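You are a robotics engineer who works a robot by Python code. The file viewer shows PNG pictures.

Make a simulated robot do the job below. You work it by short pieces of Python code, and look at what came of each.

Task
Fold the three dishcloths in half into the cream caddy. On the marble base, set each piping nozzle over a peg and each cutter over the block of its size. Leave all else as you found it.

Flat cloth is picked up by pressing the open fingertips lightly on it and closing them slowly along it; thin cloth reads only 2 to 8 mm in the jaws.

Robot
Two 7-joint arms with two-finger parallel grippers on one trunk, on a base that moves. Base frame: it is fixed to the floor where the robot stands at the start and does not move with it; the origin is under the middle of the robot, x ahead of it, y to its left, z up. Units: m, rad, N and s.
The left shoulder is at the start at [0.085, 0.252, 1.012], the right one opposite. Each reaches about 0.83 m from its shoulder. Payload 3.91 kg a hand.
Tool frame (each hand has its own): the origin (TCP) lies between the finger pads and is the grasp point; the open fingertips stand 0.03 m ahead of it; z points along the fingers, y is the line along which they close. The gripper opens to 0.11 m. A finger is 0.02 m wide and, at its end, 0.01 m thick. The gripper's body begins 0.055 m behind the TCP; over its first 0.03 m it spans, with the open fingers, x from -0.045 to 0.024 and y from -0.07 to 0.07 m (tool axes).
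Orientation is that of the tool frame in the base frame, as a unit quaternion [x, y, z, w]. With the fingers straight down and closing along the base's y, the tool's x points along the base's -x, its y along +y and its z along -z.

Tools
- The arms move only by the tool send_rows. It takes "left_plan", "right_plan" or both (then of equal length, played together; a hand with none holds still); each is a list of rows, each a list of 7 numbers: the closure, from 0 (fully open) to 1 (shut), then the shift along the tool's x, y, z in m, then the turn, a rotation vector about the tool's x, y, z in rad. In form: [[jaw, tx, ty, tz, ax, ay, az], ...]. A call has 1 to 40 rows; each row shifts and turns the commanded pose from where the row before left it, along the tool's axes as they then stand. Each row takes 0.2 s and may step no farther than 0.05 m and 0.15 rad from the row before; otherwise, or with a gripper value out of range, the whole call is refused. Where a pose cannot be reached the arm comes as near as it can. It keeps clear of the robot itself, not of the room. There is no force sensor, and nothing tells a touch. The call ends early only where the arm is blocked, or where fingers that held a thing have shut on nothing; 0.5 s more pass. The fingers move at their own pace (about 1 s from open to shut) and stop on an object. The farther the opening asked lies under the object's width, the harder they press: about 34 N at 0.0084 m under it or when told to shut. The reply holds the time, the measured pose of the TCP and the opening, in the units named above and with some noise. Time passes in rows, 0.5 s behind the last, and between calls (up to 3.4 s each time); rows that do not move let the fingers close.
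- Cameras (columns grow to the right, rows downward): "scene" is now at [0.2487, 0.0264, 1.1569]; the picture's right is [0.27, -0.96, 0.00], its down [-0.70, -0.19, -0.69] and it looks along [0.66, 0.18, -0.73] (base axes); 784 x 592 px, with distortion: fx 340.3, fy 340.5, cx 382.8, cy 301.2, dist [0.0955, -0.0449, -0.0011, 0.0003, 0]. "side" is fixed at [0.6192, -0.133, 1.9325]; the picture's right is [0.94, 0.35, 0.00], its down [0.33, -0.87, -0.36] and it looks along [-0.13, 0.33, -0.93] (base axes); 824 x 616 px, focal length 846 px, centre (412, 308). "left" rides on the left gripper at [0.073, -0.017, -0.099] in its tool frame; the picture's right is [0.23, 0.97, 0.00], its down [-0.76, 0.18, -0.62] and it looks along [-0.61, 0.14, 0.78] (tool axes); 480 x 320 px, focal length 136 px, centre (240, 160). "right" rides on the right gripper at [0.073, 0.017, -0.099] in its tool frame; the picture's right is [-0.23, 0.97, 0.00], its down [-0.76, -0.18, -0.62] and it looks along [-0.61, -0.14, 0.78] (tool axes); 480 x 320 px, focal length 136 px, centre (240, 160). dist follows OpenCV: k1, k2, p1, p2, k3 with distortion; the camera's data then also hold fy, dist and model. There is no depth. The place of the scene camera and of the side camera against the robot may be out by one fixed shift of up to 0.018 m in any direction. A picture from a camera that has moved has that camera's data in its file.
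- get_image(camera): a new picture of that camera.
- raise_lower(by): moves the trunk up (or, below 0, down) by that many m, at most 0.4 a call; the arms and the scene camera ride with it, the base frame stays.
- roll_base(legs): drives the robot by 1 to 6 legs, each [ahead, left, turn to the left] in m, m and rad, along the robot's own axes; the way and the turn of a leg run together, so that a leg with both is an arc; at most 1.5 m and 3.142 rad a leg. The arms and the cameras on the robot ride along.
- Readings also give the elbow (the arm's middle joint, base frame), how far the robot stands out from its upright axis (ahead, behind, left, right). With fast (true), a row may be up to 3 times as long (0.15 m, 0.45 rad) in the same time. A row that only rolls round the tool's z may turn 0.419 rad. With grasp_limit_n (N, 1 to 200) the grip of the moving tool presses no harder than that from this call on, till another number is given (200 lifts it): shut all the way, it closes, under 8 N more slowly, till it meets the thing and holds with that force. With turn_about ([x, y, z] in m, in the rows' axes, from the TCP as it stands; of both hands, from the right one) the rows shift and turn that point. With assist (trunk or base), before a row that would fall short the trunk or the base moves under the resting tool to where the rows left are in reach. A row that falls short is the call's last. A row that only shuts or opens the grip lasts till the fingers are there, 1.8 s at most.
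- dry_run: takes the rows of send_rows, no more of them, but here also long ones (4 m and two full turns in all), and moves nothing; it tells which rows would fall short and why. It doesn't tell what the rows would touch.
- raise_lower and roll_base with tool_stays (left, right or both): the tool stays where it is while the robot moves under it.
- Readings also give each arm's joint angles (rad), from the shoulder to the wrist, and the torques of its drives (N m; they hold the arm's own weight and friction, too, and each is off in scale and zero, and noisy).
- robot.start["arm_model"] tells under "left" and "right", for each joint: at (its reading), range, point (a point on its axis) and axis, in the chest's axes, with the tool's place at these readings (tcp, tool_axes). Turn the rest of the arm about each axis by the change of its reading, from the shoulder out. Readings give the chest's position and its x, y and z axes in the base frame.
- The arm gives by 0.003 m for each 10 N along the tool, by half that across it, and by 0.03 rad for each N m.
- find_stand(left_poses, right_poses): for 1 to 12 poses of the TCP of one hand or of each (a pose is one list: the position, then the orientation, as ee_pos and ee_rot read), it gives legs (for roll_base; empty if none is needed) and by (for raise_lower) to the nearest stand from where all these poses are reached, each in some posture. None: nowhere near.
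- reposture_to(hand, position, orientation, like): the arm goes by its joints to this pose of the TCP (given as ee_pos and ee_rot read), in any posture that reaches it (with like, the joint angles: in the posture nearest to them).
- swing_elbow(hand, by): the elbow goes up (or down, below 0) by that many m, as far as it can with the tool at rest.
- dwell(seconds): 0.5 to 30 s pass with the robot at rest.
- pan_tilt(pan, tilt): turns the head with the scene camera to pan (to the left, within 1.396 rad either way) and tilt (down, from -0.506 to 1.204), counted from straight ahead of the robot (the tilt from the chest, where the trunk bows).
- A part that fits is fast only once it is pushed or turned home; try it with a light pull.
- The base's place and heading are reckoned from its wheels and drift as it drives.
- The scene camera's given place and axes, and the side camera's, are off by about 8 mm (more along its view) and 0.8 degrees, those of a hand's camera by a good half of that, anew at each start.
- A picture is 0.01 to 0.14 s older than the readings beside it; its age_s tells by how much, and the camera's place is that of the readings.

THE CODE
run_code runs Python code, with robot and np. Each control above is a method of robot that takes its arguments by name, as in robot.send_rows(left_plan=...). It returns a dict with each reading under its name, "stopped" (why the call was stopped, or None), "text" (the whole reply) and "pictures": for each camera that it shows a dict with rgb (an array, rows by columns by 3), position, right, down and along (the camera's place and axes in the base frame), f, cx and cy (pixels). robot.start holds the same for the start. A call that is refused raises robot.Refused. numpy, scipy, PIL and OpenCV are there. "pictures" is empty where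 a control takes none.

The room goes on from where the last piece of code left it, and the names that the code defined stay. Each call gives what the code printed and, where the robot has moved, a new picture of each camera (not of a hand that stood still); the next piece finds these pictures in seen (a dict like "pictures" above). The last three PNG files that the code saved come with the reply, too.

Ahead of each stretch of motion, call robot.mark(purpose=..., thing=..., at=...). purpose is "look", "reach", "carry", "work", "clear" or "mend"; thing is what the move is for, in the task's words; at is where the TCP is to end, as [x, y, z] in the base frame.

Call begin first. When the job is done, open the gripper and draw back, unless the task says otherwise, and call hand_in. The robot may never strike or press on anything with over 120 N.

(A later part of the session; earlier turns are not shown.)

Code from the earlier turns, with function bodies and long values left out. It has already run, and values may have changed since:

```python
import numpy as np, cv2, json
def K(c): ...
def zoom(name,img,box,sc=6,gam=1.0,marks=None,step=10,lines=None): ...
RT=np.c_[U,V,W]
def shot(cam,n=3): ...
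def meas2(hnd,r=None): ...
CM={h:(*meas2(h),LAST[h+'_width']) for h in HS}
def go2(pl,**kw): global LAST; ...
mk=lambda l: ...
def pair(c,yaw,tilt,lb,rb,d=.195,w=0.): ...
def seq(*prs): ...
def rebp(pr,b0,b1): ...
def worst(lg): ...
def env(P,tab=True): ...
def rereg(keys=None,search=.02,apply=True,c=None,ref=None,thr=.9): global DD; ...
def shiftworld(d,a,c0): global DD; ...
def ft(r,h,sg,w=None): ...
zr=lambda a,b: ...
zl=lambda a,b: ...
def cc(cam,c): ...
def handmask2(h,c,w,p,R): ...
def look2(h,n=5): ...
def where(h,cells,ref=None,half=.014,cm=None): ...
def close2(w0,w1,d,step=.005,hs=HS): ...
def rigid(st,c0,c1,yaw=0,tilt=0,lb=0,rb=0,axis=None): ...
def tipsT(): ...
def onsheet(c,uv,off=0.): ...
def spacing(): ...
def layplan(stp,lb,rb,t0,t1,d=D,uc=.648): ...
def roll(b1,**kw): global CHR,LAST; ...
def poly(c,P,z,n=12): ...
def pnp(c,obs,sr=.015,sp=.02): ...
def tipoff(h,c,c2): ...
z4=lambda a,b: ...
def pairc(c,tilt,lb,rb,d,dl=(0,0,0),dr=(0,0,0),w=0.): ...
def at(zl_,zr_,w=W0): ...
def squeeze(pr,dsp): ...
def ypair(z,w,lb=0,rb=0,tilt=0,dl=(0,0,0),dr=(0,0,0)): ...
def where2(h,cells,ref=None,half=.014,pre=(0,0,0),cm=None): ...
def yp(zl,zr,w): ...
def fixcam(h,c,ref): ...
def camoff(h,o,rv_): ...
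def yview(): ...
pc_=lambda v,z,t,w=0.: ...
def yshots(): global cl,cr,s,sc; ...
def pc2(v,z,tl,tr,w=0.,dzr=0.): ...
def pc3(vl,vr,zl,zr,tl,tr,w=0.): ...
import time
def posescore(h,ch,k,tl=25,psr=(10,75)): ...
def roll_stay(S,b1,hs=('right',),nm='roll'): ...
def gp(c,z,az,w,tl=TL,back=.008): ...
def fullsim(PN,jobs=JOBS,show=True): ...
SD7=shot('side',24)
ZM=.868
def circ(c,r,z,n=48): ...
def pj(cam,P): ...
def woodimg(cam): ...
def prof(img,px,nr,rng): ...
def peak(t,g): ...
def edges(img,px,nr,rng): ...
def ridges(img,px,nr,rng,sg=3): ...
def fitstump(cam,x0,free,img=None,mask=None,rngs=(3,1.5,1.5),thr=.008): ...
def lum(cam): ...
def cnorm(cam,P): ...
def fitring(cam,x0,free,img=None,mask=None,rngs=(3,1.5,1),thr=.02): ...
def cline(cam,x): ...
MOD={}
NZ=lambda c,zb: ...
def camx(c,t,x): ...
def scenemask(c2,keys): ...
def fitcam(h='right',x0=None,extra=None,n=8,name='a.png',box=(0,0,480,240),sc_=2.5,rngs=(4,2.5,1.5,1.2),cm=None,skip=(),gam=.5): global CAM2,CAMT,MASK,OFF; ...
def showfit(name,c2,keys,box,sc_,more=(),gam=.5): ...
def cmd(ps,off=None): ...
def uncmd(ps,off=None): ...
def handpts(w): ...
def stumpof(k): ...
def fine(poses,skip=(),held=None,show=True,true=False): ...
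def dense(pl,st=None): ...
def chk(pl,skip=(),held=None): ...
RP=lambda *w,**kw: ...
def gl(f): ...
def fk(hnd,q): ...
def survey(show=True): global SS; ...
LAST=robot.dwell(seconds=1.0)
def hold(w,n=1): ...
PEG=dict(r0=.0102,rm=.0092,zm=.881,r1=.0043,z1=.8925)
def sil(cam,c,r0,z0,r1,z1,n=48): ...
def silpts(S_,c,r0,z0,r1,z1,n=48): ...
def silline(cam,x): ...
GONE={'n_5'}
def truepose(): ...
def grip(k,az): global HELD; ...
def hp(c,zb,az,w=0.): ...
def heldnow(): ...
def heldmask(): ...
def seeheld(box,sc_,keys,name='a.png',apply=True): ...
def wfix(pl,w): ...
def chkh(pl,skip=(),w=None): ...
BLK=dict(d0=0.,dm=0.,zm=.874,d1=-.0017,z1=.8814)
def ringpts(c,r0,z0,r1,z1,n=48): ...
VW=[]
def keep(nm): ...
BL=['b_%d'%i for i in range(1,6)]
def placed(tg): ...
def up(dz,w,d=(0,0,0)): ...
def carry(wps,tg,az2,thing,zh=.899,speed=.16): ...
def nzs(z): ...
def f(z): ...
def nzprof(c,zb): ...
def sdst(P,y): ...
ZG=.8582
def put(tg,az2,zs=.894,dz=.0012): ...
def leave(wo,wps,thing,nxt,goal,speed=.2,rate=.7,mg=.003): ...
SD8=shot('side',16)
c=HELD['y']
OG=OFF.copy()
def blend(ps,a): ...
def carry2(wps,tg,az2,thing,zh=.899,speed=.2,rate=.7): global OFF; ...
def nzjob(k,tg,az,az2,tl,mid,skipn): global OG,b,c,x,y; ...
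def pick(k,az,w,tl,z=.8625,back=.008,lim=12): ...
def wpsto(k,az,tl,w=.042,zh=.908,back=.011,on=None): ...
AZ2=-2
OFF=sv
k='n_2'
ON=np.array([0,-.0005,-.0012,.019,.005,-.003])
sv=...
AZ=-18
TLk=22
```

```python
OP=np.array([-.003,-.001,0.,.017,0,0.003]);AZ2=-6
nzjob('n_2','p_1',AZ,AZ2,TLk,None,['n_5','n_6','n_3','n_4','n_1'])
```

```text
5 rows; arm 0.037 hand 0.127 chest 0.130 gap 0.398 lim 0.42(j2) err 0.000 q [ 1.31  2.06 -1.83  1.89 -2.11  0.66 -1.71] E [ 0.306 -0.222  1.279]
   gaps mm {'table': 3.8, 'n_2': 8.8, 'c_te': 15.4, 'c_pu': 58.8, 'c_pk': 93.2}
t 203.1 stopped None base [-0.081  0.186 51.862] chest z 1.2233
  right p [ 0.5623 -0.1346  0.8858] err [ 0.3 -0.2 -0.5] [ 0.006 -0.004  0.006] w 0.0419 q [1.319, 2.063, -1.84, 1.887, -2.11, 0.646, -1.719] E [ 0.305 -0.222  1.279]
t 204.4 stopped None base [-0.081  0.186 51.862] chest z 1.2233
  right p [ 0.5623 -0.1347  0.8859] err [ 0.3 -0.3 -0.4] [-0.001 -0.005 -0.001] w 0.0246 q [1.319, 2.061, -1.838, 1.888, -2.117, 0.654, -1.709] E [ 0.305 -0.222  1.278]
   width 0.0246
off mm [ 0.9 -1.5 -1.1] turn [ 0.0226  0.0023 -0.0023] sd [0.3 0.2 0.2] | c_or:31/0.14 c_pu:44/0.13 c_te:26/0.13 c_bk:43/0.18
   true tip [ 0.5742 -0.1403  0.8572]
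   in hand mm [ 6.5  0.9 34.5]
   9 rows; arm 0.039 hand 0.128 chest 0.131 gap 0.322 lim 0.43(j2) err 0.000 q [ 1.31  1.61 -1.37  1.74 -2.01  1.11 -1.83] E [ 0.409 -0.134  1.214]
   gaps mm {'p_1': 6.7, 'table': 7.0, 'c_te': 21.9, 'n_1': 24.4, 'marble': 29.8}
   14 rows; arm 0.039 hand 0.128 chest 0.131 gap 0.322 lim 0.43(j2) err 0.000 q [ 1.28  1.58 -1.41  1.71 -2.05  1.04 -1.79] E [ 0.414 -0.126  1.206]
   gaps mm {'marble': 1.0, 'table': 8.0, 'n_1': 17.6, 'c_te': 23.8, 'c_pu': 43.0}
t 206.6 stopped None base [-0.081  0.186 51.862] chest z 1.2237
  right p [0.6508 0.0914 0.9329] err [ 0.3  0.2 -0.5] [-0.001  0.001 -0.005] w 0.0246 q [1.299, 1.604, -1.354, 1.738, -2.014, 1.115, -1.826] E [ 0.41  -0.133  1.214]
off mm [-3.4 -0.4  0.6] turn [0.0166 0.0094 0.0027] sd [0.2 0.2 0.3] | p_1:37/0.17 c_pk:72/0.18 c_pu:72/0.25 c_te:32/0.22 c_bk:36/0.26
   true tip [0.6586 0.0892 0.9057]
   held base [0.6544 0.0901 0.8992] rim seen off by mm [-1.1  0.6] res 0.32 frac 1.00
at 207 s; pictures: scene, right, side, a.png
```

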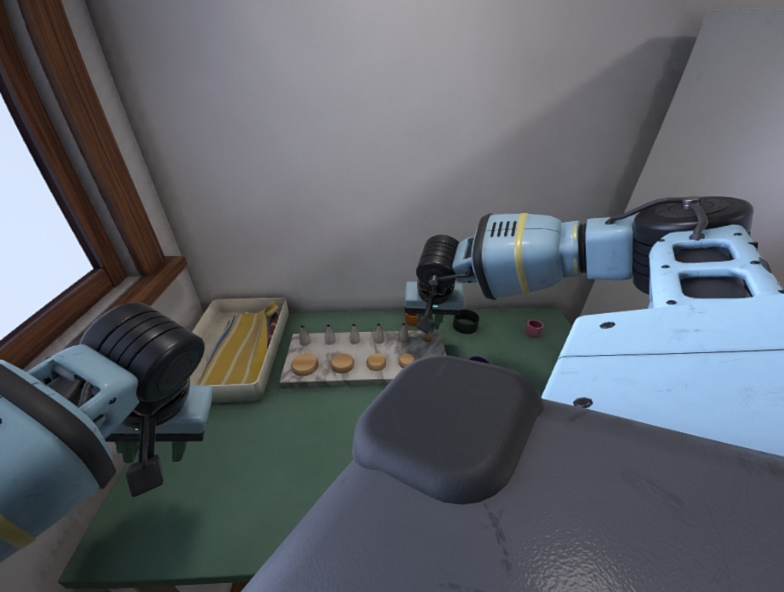

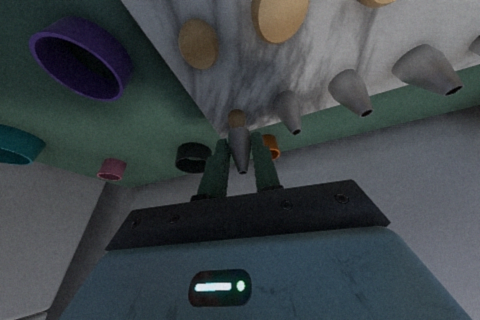

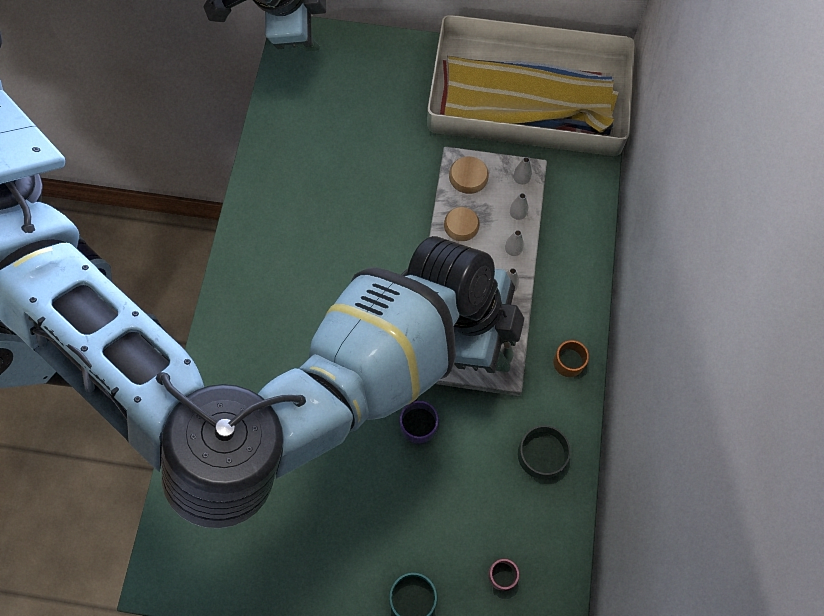

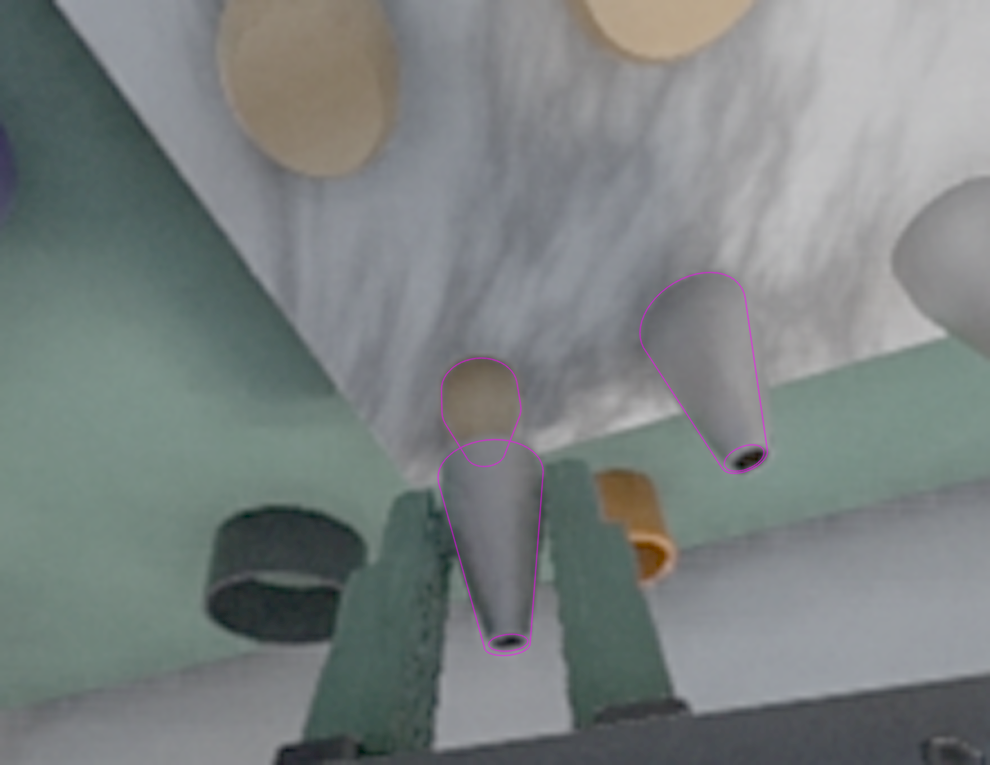

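```python
put('p_1',AZ2)
sv=OFF.copy();x=fitcam(extra=heldmask(),name=None,skip=BL+['p_1','n_5','n_6','n_3','n_4','n_1']);keep('p1 down');b,x,y=seeheld((150,60,330,200),5.5,['n_1'],name='b.png');OFF=sv
placed('p_1')
import copy
PK=['p_%d'%i for i in range(1,7)];CK=['c_pk','c_or','c_pu','c_te','c_bk'];KS=BL+PK+CK
BLK.update(d0=0,dm=0,zm=.873,d1=-.0022,z1=.880)
views=[dict(v) for v in VW if 'hover' in v['nm'] or 'down' in v['nm'] or 'slip' in v['nm']]
views+=[dict(nm='side',c=SD7,t=np.zeros(3),x=np.zeros(6),m=np.zeros((616,824),bool),gone={'b_5'},mod=VW[0]['mod'],side=True),dict(nm='side',c=SD8,t=np.zeros(3),x=np.zeros(6),m=np.zeros((616,824),bool),gone={'p_5','p_6','c_pu'},mod=VW[0]['mod'],side=True)]
for v in views: v['W']=woodimg(v['c']);v['L']=lum(v['c'])
G=dict(zm=ZM,zr=.8787)
def gather(v,rng):
    c2=camx(v['c'],v['t'],v['x']);H,Wd=v['m'].shape;out=[]
    occ={}
    for k,y in v['mod'].items():
        if k in v['gone']: continue
        P=RT@np.r_[y[:2],.88]-c2['position']
        if P@c2['along']<.04: continue
        st=y if k[0] in 'bp' else (np.array(NZ(y,y[3]-.0452)) if k[0]=='n' else np.array([y[0],y[1],y[2]+.001,y[3]-.028,y[2]+.001,y[3]]))
        occ[k]=(np.linalg.norm(P),silline(c2,st).astype(np.float32))
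    for k in KS:
        if k not in occ or (occ[k][0]>.33 and 'side' not in v): continue
        y=MOD[k]
        if k[0]=='c': S_=np.arange(72);P=circ(y,y[2],G['zr'],72);px,nr=cnorm(c2,P);d,g=ridges(v['L'],px,nr,rng,2.5);ok=g>.02
        else: S_=sil(c2,y[:2],y[2],G['zm'],y[4],y[5]);px=pj(c2,silpts(S_,y[:2],y[2],G['zm'],y[4],y[5]));nr=S_[:,3:];d,g=edges(v['W'],px,nr,rng);ok=g>.008
        ok&=(px.min(1)>5)&(px[:,0]<Wd-5)&(px[:,1]<H-5);ix=np.clip(px.astype(int),0,[Wd-1,H-1]);ok&=~v['m'][ix[:,1],ix[:,0]]
        for k2,(dist,pl_) in occ.items():
            if k2!=k and (dist<occ[k][0] or (k[0] in 'bp' and k2[0] in 'bp')) and ok.any() and np.abs(pl_.mean(0)-px.mean(0)).max()<150:
                ok&=np.array([cv2.pointPolygonTest(pl_,(float(a),float(b)),True)<-2.5 for a,b in px])
        ix=np.where(ok)[0][::2]
        if len(ix)>5: out.append((k,S_[ix],(px+nr*d[:,None])[ix],nr[ix]))
    return out
def setg(z):
    z=z*1e-3;BLK.update(zip(BLK,z[:5]));PEG.update(zip(PEG,z[5:10]));G['zm']=z[10];G['zr']=z[11]
    for i,k in enumerate(KS): MOD[k][:2]=z[12+2*i:14+2*i]
def getg(): return np.r_[list(BLK.values()),list(PEG.values()),G['zm'],G['zr'],np.concatenate([MOD[k][:2] for k in KS])]*1e3
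def vres(v,x):
    c2=camx(v['c'],v['t'],x);o=[]
    for k,S_,tg_,nr in v['E']:
        y=MOD[k];P=circ(y,y[2],G['zr'],72)[S_] if k[0]=='c' else silpts(S_,y[:2],y[2],G['zm'],y[4],y[5]);o.append(((pj(c2,P)-tg_)*nr).sum(1))
    return np.concatenate(o) if o else np.zeros(0)
MOD0=copy.deepcopy(MOD);g0=getg();t0=time.time();ng=len(g0)
for it,rng in enumerate((4,3,2,1.5,1.5)):
    for v in views: v['E']=gather(v,rng)
    g=getg();nv=len(views);A=np.zeros((ng+6*nv,)*2);bb=np.zeros(ng+6*nv);R0_=[vres(v,v['x']) for v in views];JG=[np.zeros((len(r),ng)) for r in R0_]
    for j in range(ng):
        z=g.copy();z[j]+=.02;setg(z)
        for i,v in enumerate(views): JG[i][:,j]=(vres(v,v['x'])-R0_[i])/.02
    setg(g)
    for i,v in enumerate(views):
        r=R0_[i];J=np.zeros((len(r),len(bb)));J[:,:ng]=JG[i];o=ng+6*i
        if 'side' not in v:
            for j in range(6): xx=v['x'].copy();xx[j]+=2e-5;J[:,o+j]=(vres(v,xx)-r)/.02
        w=1/(1+(r/(.4*rng))**2)*(4 if 'side' in v else 1);A+=J.T@(J*w[:,None]);bb-=J.T@(r*w)
        pr=np.array([4,4,2,8,8,8.])**-2*4;A[o:o+6,o:o+6]+=np.diag(pr);bb[o:o+6]-=pr*(v['x']*1e3-(0 if 'side' in v else np.array([-2,0,0,17,0,-2])))
    pr=np.r_[np.full(10,1/4.),1/4.,4.,np.full(ng-12,1/4.)];A[:ng,:ng]+=np.diag(pr);bb[:ng]-=pr*(g-g0)
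    dx=np.linalg.solve(A,bb);setg(g+dx[:ng])
    for i,v in enumerate(views): v['x']=v['x']+dx[ng+6*i:ng+6*i+6]*1e-3
    print(it,'med res %.3f'%np.median(np.abs(np.concatenate(R0_))),getg()[:12].round(1),round(time.time()-t0))
print({k:((MOD[k]-MOD0[k])[:2]*1e3).round(1).tolist() for k in KS})
for v in views: print(v['nm'],(v['x']*1e3).round(1),'%.2f'%np.median(np.abs(vres(v,v['x']))))
```

```text
5 rows; arm 0.128 hand 0.134 chest 0.144 gap 0.323 lim 0.77(j4) err 0.000 q [ 1.26  1.58 -1.4   1.71 -2.06  1.04 -1.78] E [ 0.414 -0.127  1.206]
   gaps mm {'marble': 1.2, 'n_1': 17.6, 'table': 18.7, 'b_1': 49.0, 'b_2': 54.3}
t 207.8 stopped None base [-0.081  0.186 51.862] chest z 1.2238
  right p [0.6501 0.0906 0.9048] err [-0.5  0.   1.9] [-0.001 -0.002  0.005] w 0.0246 q [1.251, 1.578, -1.386, 1.714, -2.061, 1.037, -1.789] E [ 0.413 -0.127  1.207]
off mm [-2.2  1.4  1.9] turn [ 0.02    0.0135 -0.0047] sd [0.2 0.5 0.6] | c_pk:71/0.18 c_pu:60/0.17 c_bk:32/0.21
   true tip [0.6594 0.0904 0.879 ]
   held base [0.6551 0.0911 0.8724] rim seen off by mm [0.4 0.8] res 0.29 frac 1.00
0 med res 0.503 [ 2.000e-01  2.000e-01  8.744e+02 -1.900e+00  8.797e+02  9.900e+00
  1.000e+01  8.765e+02  4.800e+00  8.918e+02  8.681e+02  8.779e+02] 1
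1 med res 0.202 [ 2.000e-01  3.000e-01  8.747e+02 -2.100e+00  8.798e+02  9.900e+00
  1.000e+01  8.765e+02  4.800e+00  8.919e+02  8.680e+02  8.779e+02] 2
2 med res 0.175 [ 2.000e-01  3.000e-01  8.747e+02 -2.100e+00  8.799e+02  9.900e+00
  1.000e+01  8.764e+02  4.900e+00  8.918e+02  8.680e+02  8.779e+02] 3
3 med res 0.172 [ 2.000e-01  3.000e-01  8.748e+02 -2.200e+00  8.799e+02  9.900e+00
  9.900e+00  8.763e+02  4.900e+00  8.918e+02  8.680e+02  8.779e+02] 4
4 med res 0.170 [ 2.000e-01  2.000e-01  8.748e+02 -2.200e+00  8.800e+02  9.900e+00
  9.900e+00  8.763e+02  4.900e+00  8.918e+02  8.680e+02  8.779e+02] 5
{'b_1': [-0.1, 0.1], 'b_2': [-0.0, 0.3], 'b_3': [-0.2, 0.4], 'b_4': [-0.1, 0.4], 'b_5': [0.1, 0.2], 'p_1': [0.1, -0.0], 'p_2': [0.1, -0.1], 'p_3': [-0.1, -0.3], 'p_4': [0.1, -0.3], 'p_5': [-0.1, -0.5], 'p_6': [-0.1, -0.4], 'c_pk': [0.1, 0.0], 'c_or': [0.1, 0.2], 'c_pu': [-0.2, 0.3], 'c_te': [-0.0, 0.1], 'c_bk': [0.2, 0.1]}
p6 hover [-4.1 -1.9  0.8 17.5  5.1 -1.6] 0.17
p6 down [-3.8 -1.5  0.7 18.6  6.7 -1.7] 0.18
n6 hover [-2.7 -0.4  0.9 18.4  5.2 -2.1] 0.27
n6 slip [-2.4 -0.6  0.7 17.8  3.6 -3.6] 0.27
p5 hover [-3.7 -1.7  0.8 18.9  3.4 -0.8] 0.18
p5 down [-3.6 -1.3  0.7 19.4  5.  -0.8] 0.17
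n3 hover [ 0.5 -0.3 -1.8 20.9  0.6 -2.1] 0.19
p4 hover [-3.4 -1.4  0.3 17.3  3.  -0.9] 0.17
p4 down [-3.2 -1.2  0.2 16.   6.  -2.1] 0.17
n4 hover [ 1.   2.3 -1.2 14.5 -0.8 -1.5] 0.24
p_3 hover [-3.3 -1.7  0.3 17.6  3.6 -0.1] 0.17
p3 down [-2.9 -1.  -0.1 18.   4.4 -1.7] 0.20
n1 hover [-0.8 -0.8 -1.5 16.5  1.8 -4.4] 0.21
p_2 hover [-2.9 -0.7 -0.3 15.5  3.2 -1. ] 0.21
p2 down [-2.8 -0.4  0.5 16.4  4.8 -1.1] 0.25
n2 hover [ 0.9 -0.3 -0.9 17.9  2.3 -2.9] 0.16
p_1 hover [-2.8 -0.6 -0.1 13.1  3.  -2. ] 0.24
p1 down [-2.  -0.2 -0.1 17.   2.6 -1.1] 0.21
side [0. 0. 0. 0. 0. 0.] 0.09
side [0. 0. 0. 0. 0. 0.] 0.09
at 208 s; pictures: scene, right, side, b.png
```

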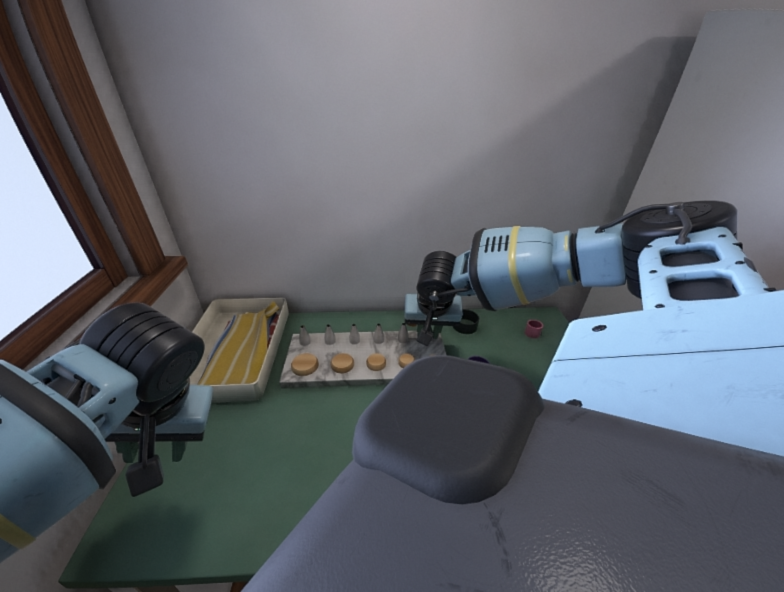

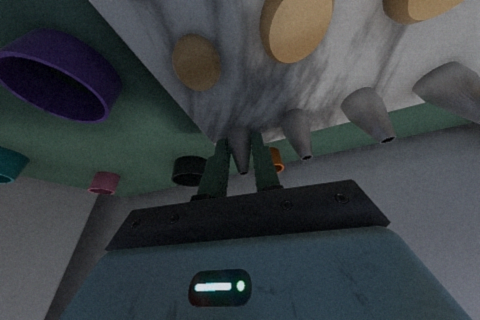

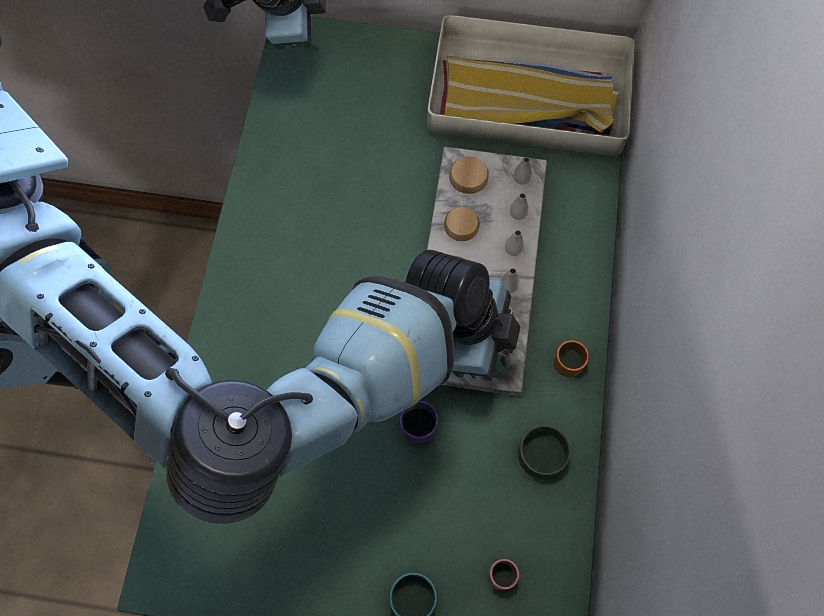

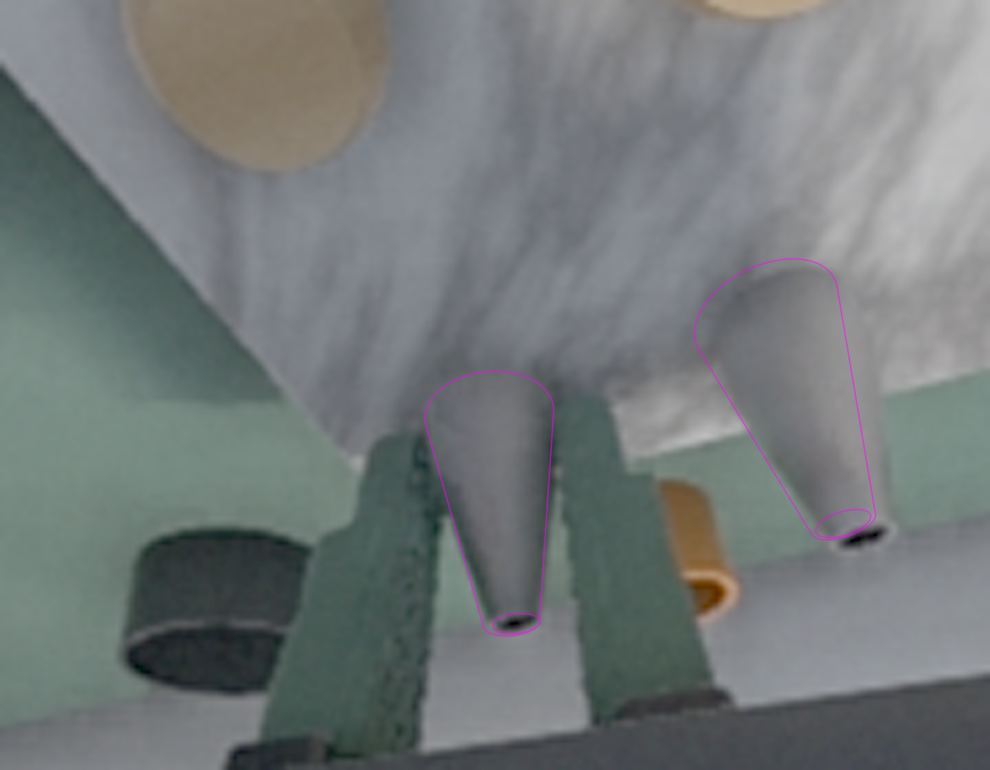

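```python
ZT=.850
for k in CK: MOD[k][3]=.8779
for i in range(1,7): MOD['n_%d'%i][3]=ZM+.0452
OFF=views[-3]['x'].copy();print(views[-3]['nm'],OFF)
ZK=.8645;k='c_pk';AZ=-18;TLk=22;ON=np.array([.001,.001,-.0012,.017,.001,-.002])
WK=lambda k:2*(MOD[k][2]+.001)+.022
W_=wpsto(k,AZ,TLk,w=WK(k),zh=.897);W_[0]=up(.03,.038);W_[1]=(*W_[1][:2],.042)
leave(.036,W_,'piping nozzle','pink cutter',cmd(gp(MOD[k],ZK,AZ,WK(k),TLk,.011),ON))
x=fitcam(x0=ON,box=(40,0,440,220),sc_=2.8);keep('pk hover')
SS=shot('side',16)
for i in range(1,7):
    k_='n_%d'%i;x,e,fr=fitring(SS,MOD[k_],(0,1),rngs=(1.5,1,1));print(k_,((x-MOD[k_])[:2]*1e3).round(1),round(e,2),fr)
zoom('b.png',SS['rgb'],(480,150,560,390),4,.65,lines=[silline(SS,np.array(NZ(MOD['n_%d'%i],ZM))) for i in range(1,7)])
```

```text
p1 down [-2.01420459e-03 -2.36711580e-04 -5.61124715e-05  1.70410889e-02
  2.61153026e-03 -1.05722088e-03]
   10 rows; arm 0.070 hand 0.091 chest 0.140 gap 0.324 lim 0.65(j2) err 0.000 q [ 1.29  1.89 -1.65  1.38 -1.59  0.72 -2.31] E [ 0.351 -0.194  1.257]
   gaps mm {'n_2': 6.0, 'marble': 9.7, 'n_1': 12.6, 'c_pk': 19.2, 'table': 27.2}
   14 rows; arm 0.070 hand 0.091 chest 0.140 gap 0.324 lim 0.65(j2) err 0.000 q [ 1.28  1.84 -1.73  1.34 -1.58  0.63 -2.29] E [ 0.363 -0.185  1.246]
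   gaps mm {'n_2': 6.0, 'c_pk': 8.9, 'marble': 9.7, 'table': 11.2, 'n_1': 12.6}
t 208.4 stopped None base [-0.081  0.186 51.862] chest z 1.2237
  right p [0.6504 0.0905 0.9026] err [-0.2 -0.  -0.3] [-0.001 -0.002 -0.005] w 0.0355 q [1.25, 1.574, -1.388, 1.712, -2.066, 1.037, -1.775] E [ 0.414 -0.126  1.206]
t 210.8 stopped None base [-0.081  0.186 51.862] chest z 1.2233
  right p [ 0.6816 -0.1713  0.9253] err [ 0.5 -1.2 -0.6] [0.002 0.001 0.001] w 0.0549 q [1.328, 1.89, -1.669, 1.374, -1.593, 0.73, -2.321] E [ 0.35  -0.195  1.254]
off mm [ 1.7  1.2 -1.5] turn [ 0.018  -0.0004 -0.0052] sd [0.1 0.1 0.2] | c_pk:72/0.17 c_te:72/0.22 c_bk:71/0.24
   true tip [ 0.694 -0.174  0.896]
n_1 [0.2 0.6] 0.29 1.0
n_2 [0.7 0.3] 0.25 1.0
n_3 [-0.2  0.5] 0.37 1.0
n_4 [-0.7  0.9] 0.33 1.0
n_5 [0.  1.3] 0.16 1.0
n_6 [0.5 1. ] 0.27 1.0
at 211 s; pictures: scene, right, side, a.png, b.png
```

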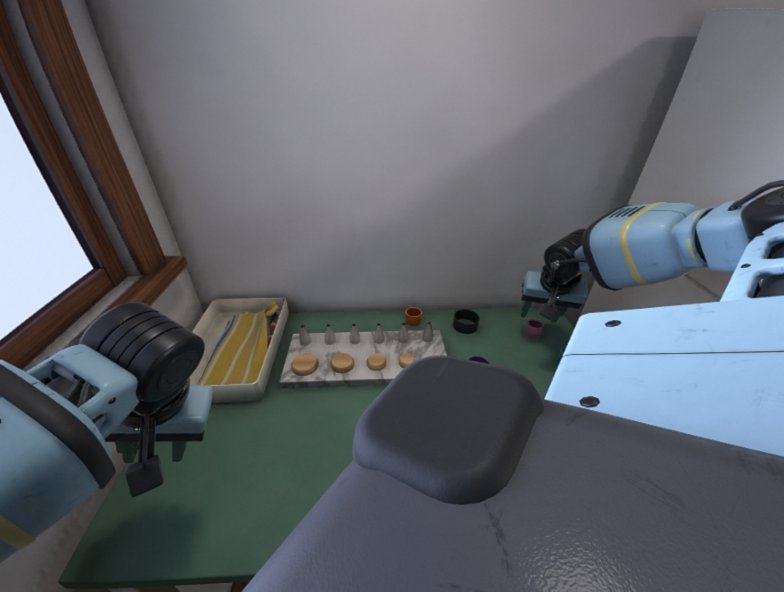

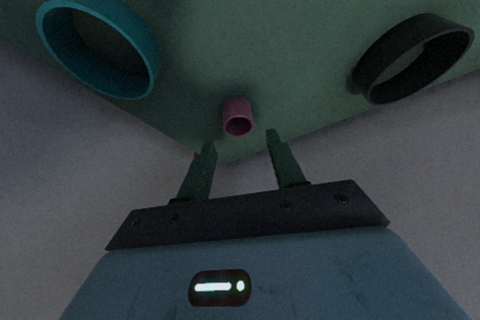

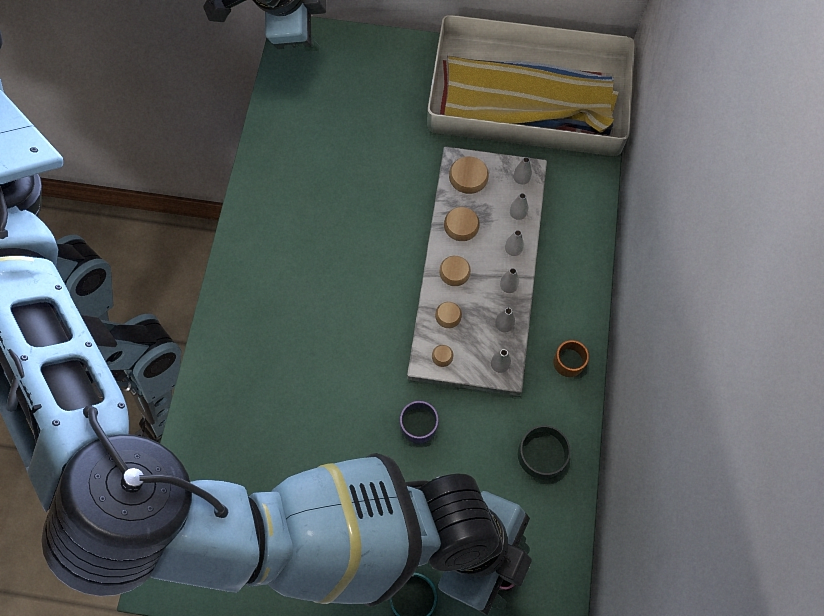

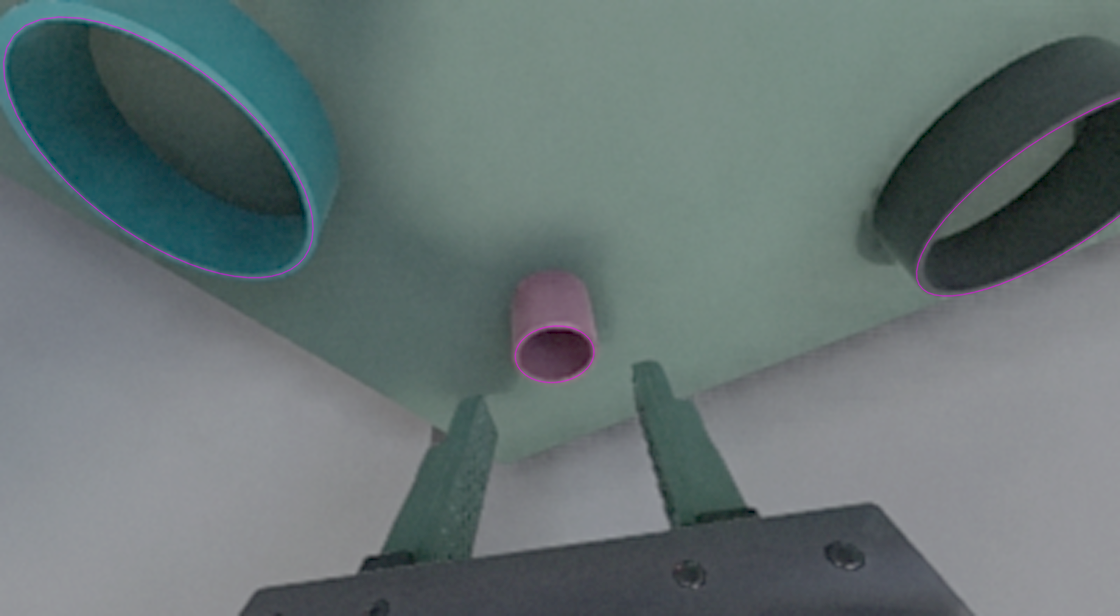

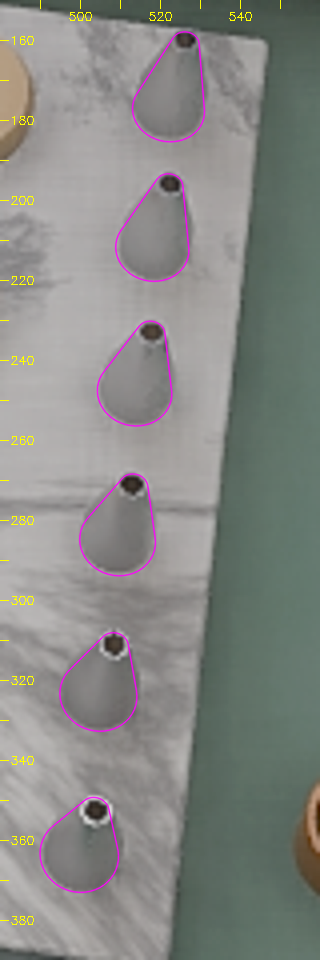

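```python
NK=['n_%d'%i for i in range(1,7)]
def ckjob(k,tg,az,az2,tl,thing,mids=None,zc=.906):
    global OG,c,x,b,y,OFF
    pick(k,az,WK(k),tl,z=ZK,back=.011,lim=20);assert abs(LAST['right_width']-2*(MOD[k][2]+.001))<.003
    GONE.add(k);sv=OFF.copy();y0=MOD[k].copy();m=np.zeros((320,480),np.uint8);c0=cc('right',robot.get_image(camera='right')['pictures']['right']);p,R=meas2('right')
    cv2.fillConvexPoly(m,silline(camx(c0,p+.03*R[:,2],OFF),stumpof(k)).astype(np.int32),1);m=cv2.dilate(m,np.ones((9,9),np.uint8))>0
    x=fitcam(name=None,skip=NK,extra=m);keep(k+' grasp')
    if np.abs(x-sv)[:3].max()>.0015 or np.abs(x-sv)[3:].max()>.012:
        print('   weak fit, keeping the hover offset');OFF=sv;globals()['CAM2']=camx(CAMT,p+.03*R[:,2],OFF)
    xx,e,fr=fitring(CAM2,y0,(0,1),mask=handmask2('right',CAMT,LAST['right_width'],p,R),thr=.015);print('   rim after closing',((xx-y0)[:2]*1e3).round(1),round(e,2),round(fr,2))
    assert np.abs(xx-y0)[:2].max()<.003
    MOD[k]=xx;showfit('b.png',CAM2,[k],(150,70,330,200),5)
    grip(k,az);c=HELD['y'][:2];OG=OFF.copy();T_=MOD[tg][:2];d=(T_-c)/np.linalg.norm(T_-c)
    wps=mids(c,T_) if mids else [(hp(c,.868,az),0),(hp(c+.025*d,zc-.008,az),.1),(hp((c+T_)/2,zc+.004,(az+az2)/2),.5),(hp(T_-.025*d,zc-.004,az2),1)]
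    carry2(wps,tg,az2,thing,zh=.8865)
    x=fitcam(extra=heldmask(),name=None,skip=NK);keep(tg+' hover');b,x,y=seeheld((100,20,380,200),3.8,[k_ for k_ in BL+CK if k_ not in GONE and abs(MOD[k_][1]-T_[1])<.09 and abs(MOD[k_][0]-T_[0])<.03])
    print('   cutter minus block mm',((x[:2]-T_)*1e3).round(1))
OP=np.array([-.003,-.0015,0.,.016,.003,-.002]);AZ2=-18
ckjob('c_pk','b_1',AZ,AZ2,TLk,'pink cutter',zc=.90)
```

```text
4 rows; arm 0.071 hand 0.091 chest 0.141 gap 0.381 lim 0.68(j2) err 0.000 q [ 1.32  1.84 -1.75  1.34 -1.59  0.65 -2.29] E [ 0.361 -0.186  1.244]
   gaps mm {'table': 10.1, 'c_pk': 10.8, 'c_te': 46.6, 'fridge': 81.4, 'c_bk': 83.0}
t 211.9 stopped None base [-0.081  0.186 51.862] chest z 1.2232
  right p [ 0.6809 -0.1702  0.8937] err [ 0.5  0.1 -0.1] [ 0.003 -0.    -0.002] w 0.0549 q [1.302, 1.836, -1.74, 1.337, -1.581, 0.641, -2.295] E [ 0.362 -0.185  1.245]
t 213.1 stopped None base [-0.081  0.186 51.862] chest z 1.2233
  right p [ 0.6808 -0.171   0.8935] err [ 0.4 -0.7 -0.3] [ 0.003 -0.    -0.002] w 0.0328 q [1.302, 1.836, -1.74, 1.335, -1.578, 0.639, -2.299] E [ 0.362 -0.186  1.245]
   width 0.0328
off mm [ 2.   0.9 -1.8] turn [ 0.0155  0.0006 -0.0138] sd [0.1 0.2 0.3] | c_te:62/0.20 c_bk:47/0.29
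   true tip [ 0.6936 -0.1739  0.864 ]
   rim after closing [ 0.6 -0.7] 0.09 0.47
   in hand mm [ 9.3  0.2 41.3]
   9 rows; arm 0.067 hand 0.091 chest 0.140 gap 0.270 lim 0.50(j4) err 0.000 q [ 1.29  1.66 -1.4   2.02 -2.12  1.25 -1.39] E [ 0.4   -0.146  1.223]
   gaps mm {'b_1': 3.3, 'table': 6.7, 'marble': 16.7, 'b_2': 19.6, 'c_pu': 27.0}
   12 rows; arm 0.067 hand 0.091 chest 0.140 gap 0.270 lim 0.50(j4) err 0.000 q [ 1.27  1.64 -1.43  2.   -2.15  1.21 -1.37] E [ 0.403 -0.142  1.218]
   gaps mm {'marble': 1.0, 'table': 8.5, 'b_2': 13.2, 'c_pu': 25.5, 'n_2': 37.6}
t 215.3 stopped None base [-0.081  0.186 51.862] chest z 1.224
  right p [0.5752 0.0912 0.9286] err [-0.6 -0.4  0.4] [-0.001 -0.003  0.005] w 0.0328 q [1.281, 1.665, -1.396, 2.018, -2.121, 1.243, -1.393] E [ 0.399 -0.146  1.224]
off mm [-2.9 -2.1 -0.8] turn [ 0.014   0.0053 -0.0035] sd [0.1 0.2 0.1] | b_1:21/0.30 b_2:57/0.19 b_3:114/0.11 c_or:20/0.14 c_pu:72/0.15 c_bk:40/0.23
   true tip [0.5831 0.085  0.9001]
   held base [0.5788 0.0866 0.8861] rim seen off by mm [0.2 0.1] res 0.10 frac 0.47
   cutter minus block mm [-0.3 -0.9]
at 215 s; pictures: scene, right, side, b.png, a.png
```

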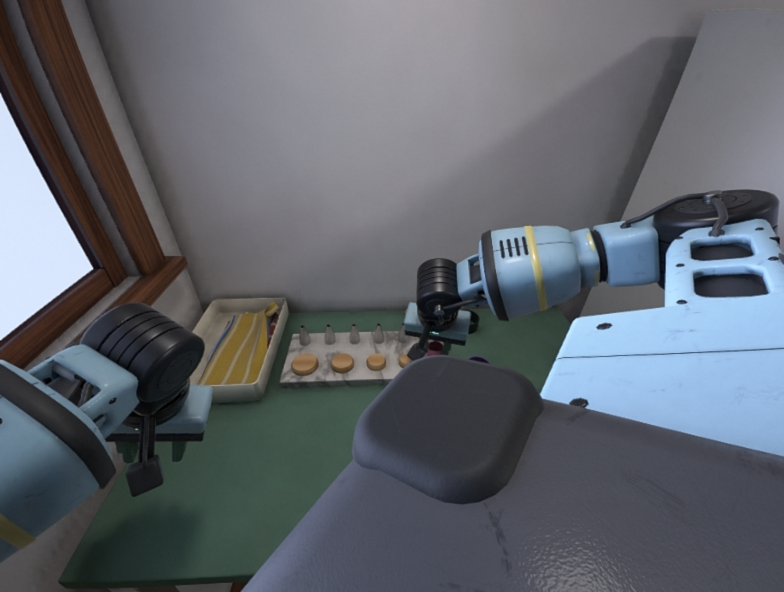

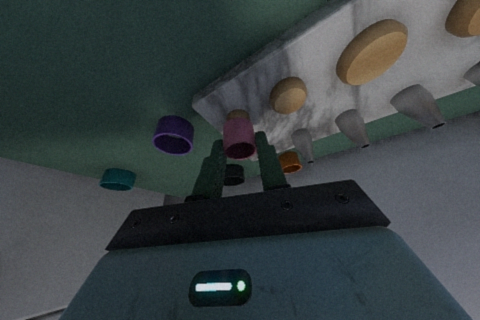

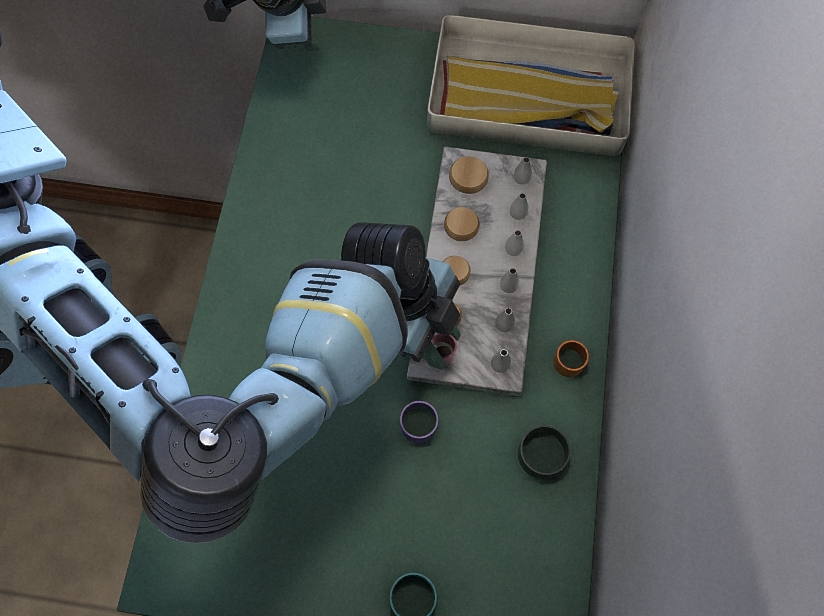

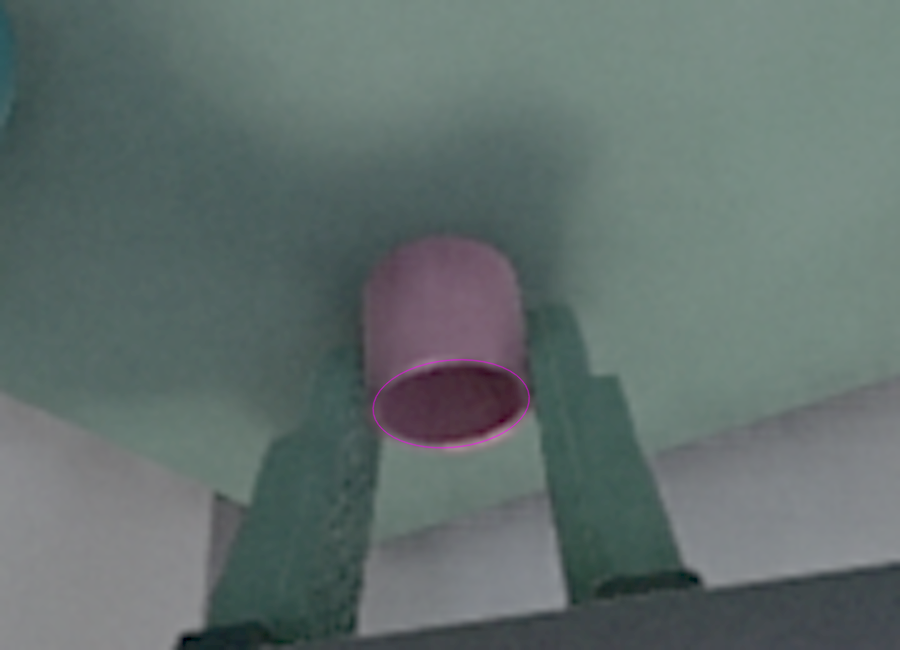

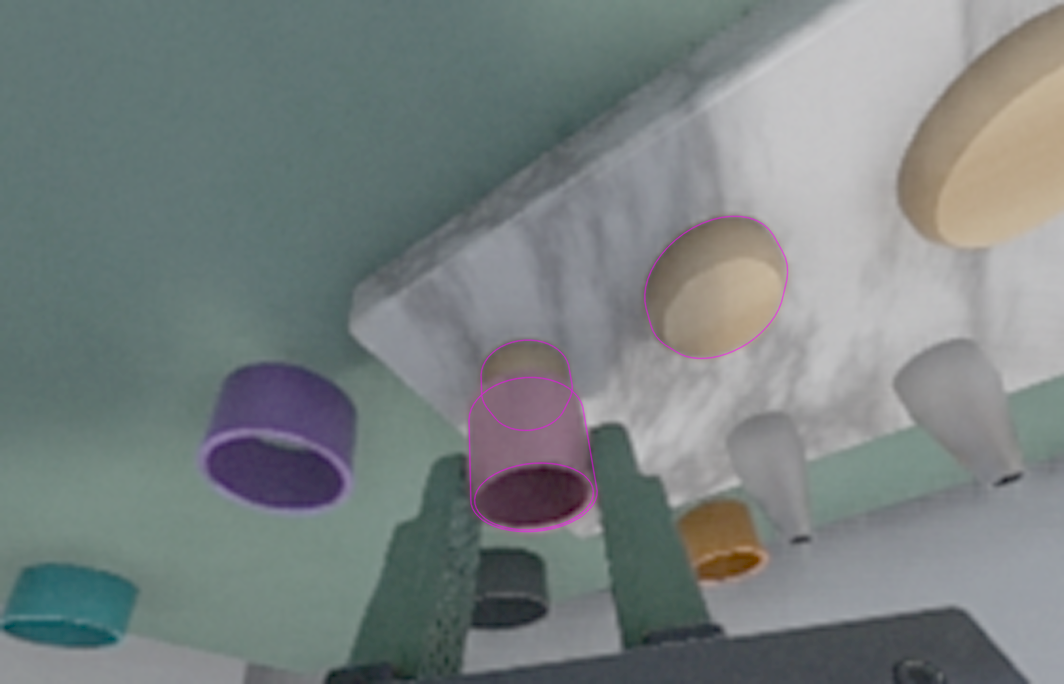

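```python
print(b,x,y,MOD['b_1'])
g=cmd(hp(MOD['b_1'],.8861,-18));print('shift mm',((g[0]-CM['right'][0])*1e3).round(1))
```

```text
[0.5788318  0.08656119 0.88612719] [0.57903468 0.0866629  0.01586861 0.91402719] [0.5788318  0.08656119 0.01586861 0.91402719] [0.57934567 0.08757022 0.0136     0.868      0.0119     0.8814    ]
shift mm [-0.2  0.5  0.4]
at 215 s; pictures: none, as the robot has not moved
```

```python
def putc(tg,az2,dz=.001):
    p,R,w=CM['right'];d1=MOD[tg][:2]-x[:2];d2=(cmd(hp(MOD[tg],b[2],az2))[0]-p)[:2];d=.65*d1+.35*d2
    print('   corr mm',(d*1e3).round(1),'down mm',round((b[2]-ZM-dz)*1e3,1))
    pd=RP((p+np.r_[d,-(b[2]-.8825)],R,w),(p+np.r_[d,-(b[2]-ZM-dz)],R,w),speed=.045)
    ok,D=chkh(pd,skip=(tg,));assert ok
    go2(pd);e=(meas2('right')[0]-CM['right'][0]);print('   err mm',(e*1e3).round(1));assert abs(e[2])<.002,e
putc('b_1',-18)
x=fitcam(extra=heldmask(),name=None,skip=NK);b,x,y=seeheld((100,20,380,200),3.8,['b_2','b_3'])
print('cutter minus block',((x[:2]-MOD['b_1'][:2])*1e3).round(1))
```

```text
corr mm [0.1 0.8] down mm 17.1
   3 rows; arm 0.120 hand 0.205 chest 0.144 gap 0.269 lim 0.50(j4) err 0.000 q [ 1.26  1.64 -1.42  1.99 -2.15  1.21 -1.37] E [ 0.404 -0.141  1.218]
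   gaps mm {'marble': 0.5, 'b_2': 12.7, 'table': 18.0, 'c_pu': 40.9, 'n_2': 45.1}
t 216.3 stopped None base [-0.081  0.186 51.862] chest z 1.2241
  right p [0.5758 0.092  0.9118] err [-0.1 -0.4  0.7] [ 0.001 -0.004  0.005] w 0.0328 q [1.255, 1.642, -1.417, 1.995, -2.152, 1.206, -1.37] E [ 0.403 -0.142  1.219]
   err mm [-0.1 -0.4  0.7]
off mm [-3.  -1.9 -0.8] turn [ 0.0146  0.006  -0.0033] sd [0.1 0.1 0.1] | b_2:59/0.16 b_3:127/0.09 c_or:11/0.08 c_pu:72/0.13 c_bk:13/0.05
   true tip [0.5837 0.0861 0.8833]
   held base [0.5793 0.0876 0.8693] rim seen off by mm [0.5 0.2] res 0.11 frac 0.46
cutter minus block [0.5 0.2]
at 216 s; pictures: scene, right, side, a.png
```

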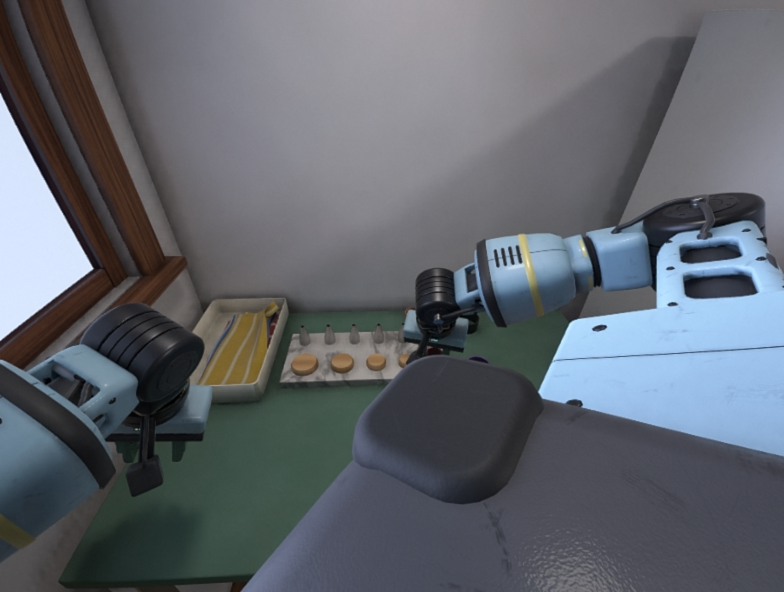

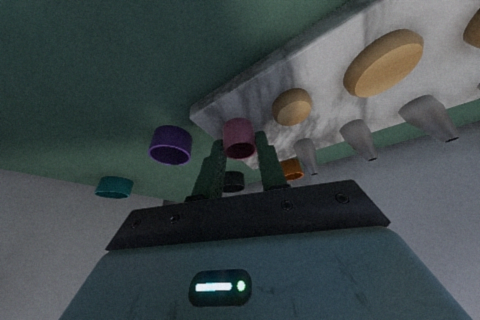

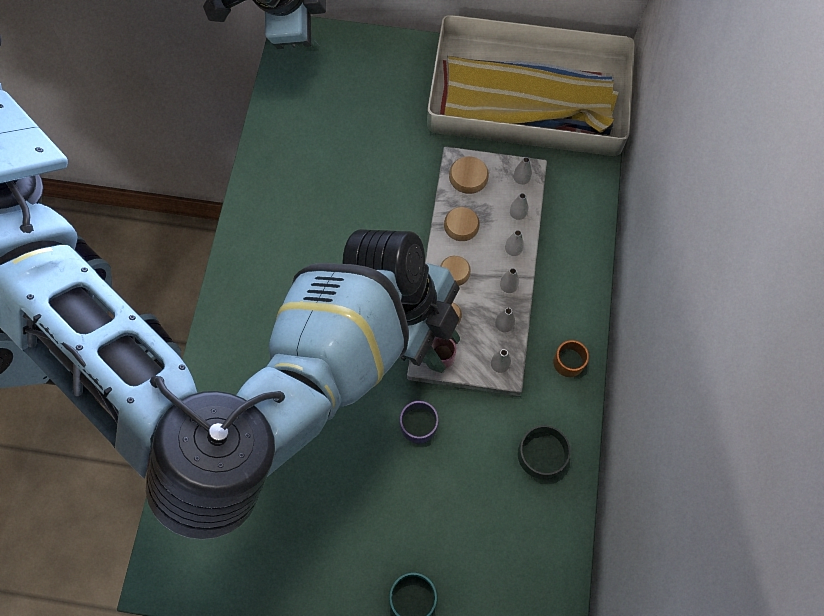

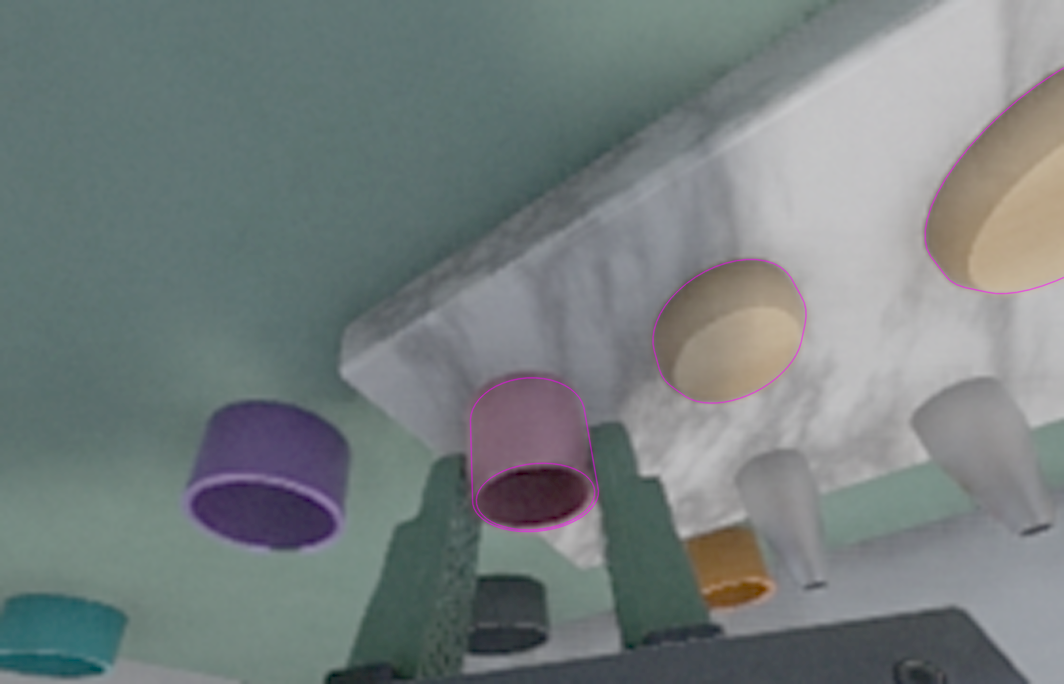

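```python
placed('b_1');print(MOD['c_pk'],GONE)
OO=np.array([-.002,0,0,.018,.003,-.002]);sv=OFF.copy()
for az in(-25,-18,-10,0):
  for tl in(20,22,25):
    g=gp(MOD['c_or'],ZK,az,WK('c_or'),tl,.011);print(az,tl,end='');fine([g],true=True)
```

```text
[0.57934567 0.08757022 0.01586861 0.8959    ] {'b_1', 'p_3', 'p_5', 'p_6', 'p_2', 'p_1', 'p_4'}
-25 20   gaps mm {'table': 10.4, 'c_or': 11.0, 'wall': 29.6, 'marble': 30.4, 'n_2': 31.5}
-25 22   gaps mm {'table': 10.1, 'c_or': 11.0, 'n_2': 28.7, 'wall': 29.4, 'marble': 30.0}
-25 25   gaps mm {'table': 9.6, 'c_or': 11.0, 'n_4': 24.4, 'n_2': 24.5, 'n_1': 25.7}
-18 20   gaps mm {'table': 10.4, 'c_or': 11.0, 'wall': 33.7, 'n_1': 34.5, 'marble': 34.8}
-18 22   gaps mm {'table': 10.1, 'c_or': 11.0, 'n_1': 31.2, 'n_4': 33.0, 'wall': 33.5}
-18 25   gaps mm {'table': 9.6, 'c_or': 11.0, 'n_1': 26.6, 'n_4': 27.2, 'n_2': 29.3}
-10 20   gaps mm {'table': 10.4, 'c_or': 11.0, 'n_1': 34.1, 'wall': 38.9, 'marble': 40.3}
-10 22   gaps mm {'table': 10.1, 'c_or': 11.0, 'n_1': 30.7, 'n_2': 38.5, 'wall': 38.7}
-10 25   gaps mm {'table': 9.6, 'c_or': 11.0, 'n_1': 26.1, 'n_2': 34.4, 'n_4': 37.4}
0 20   gaps mm {'table': 10.4, 'c_or': 11.0, 'n_1': 35.3, 'n_2': 37.9, 'wall': 42.5}
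0 22   gaps mm {'table': 10.1, 'c_or': 11.0, 'n_1': 32.5, 'n_2': 35.4, 'wall': 45.5}
0 25   gaps mm {'table': 9.6, 'c_or': 11.0, 'n_1': 28.8, 'n_2': 32.1, 'n_4': 43.0}
at 216 s; pictures: none, as the robot has not moved
```

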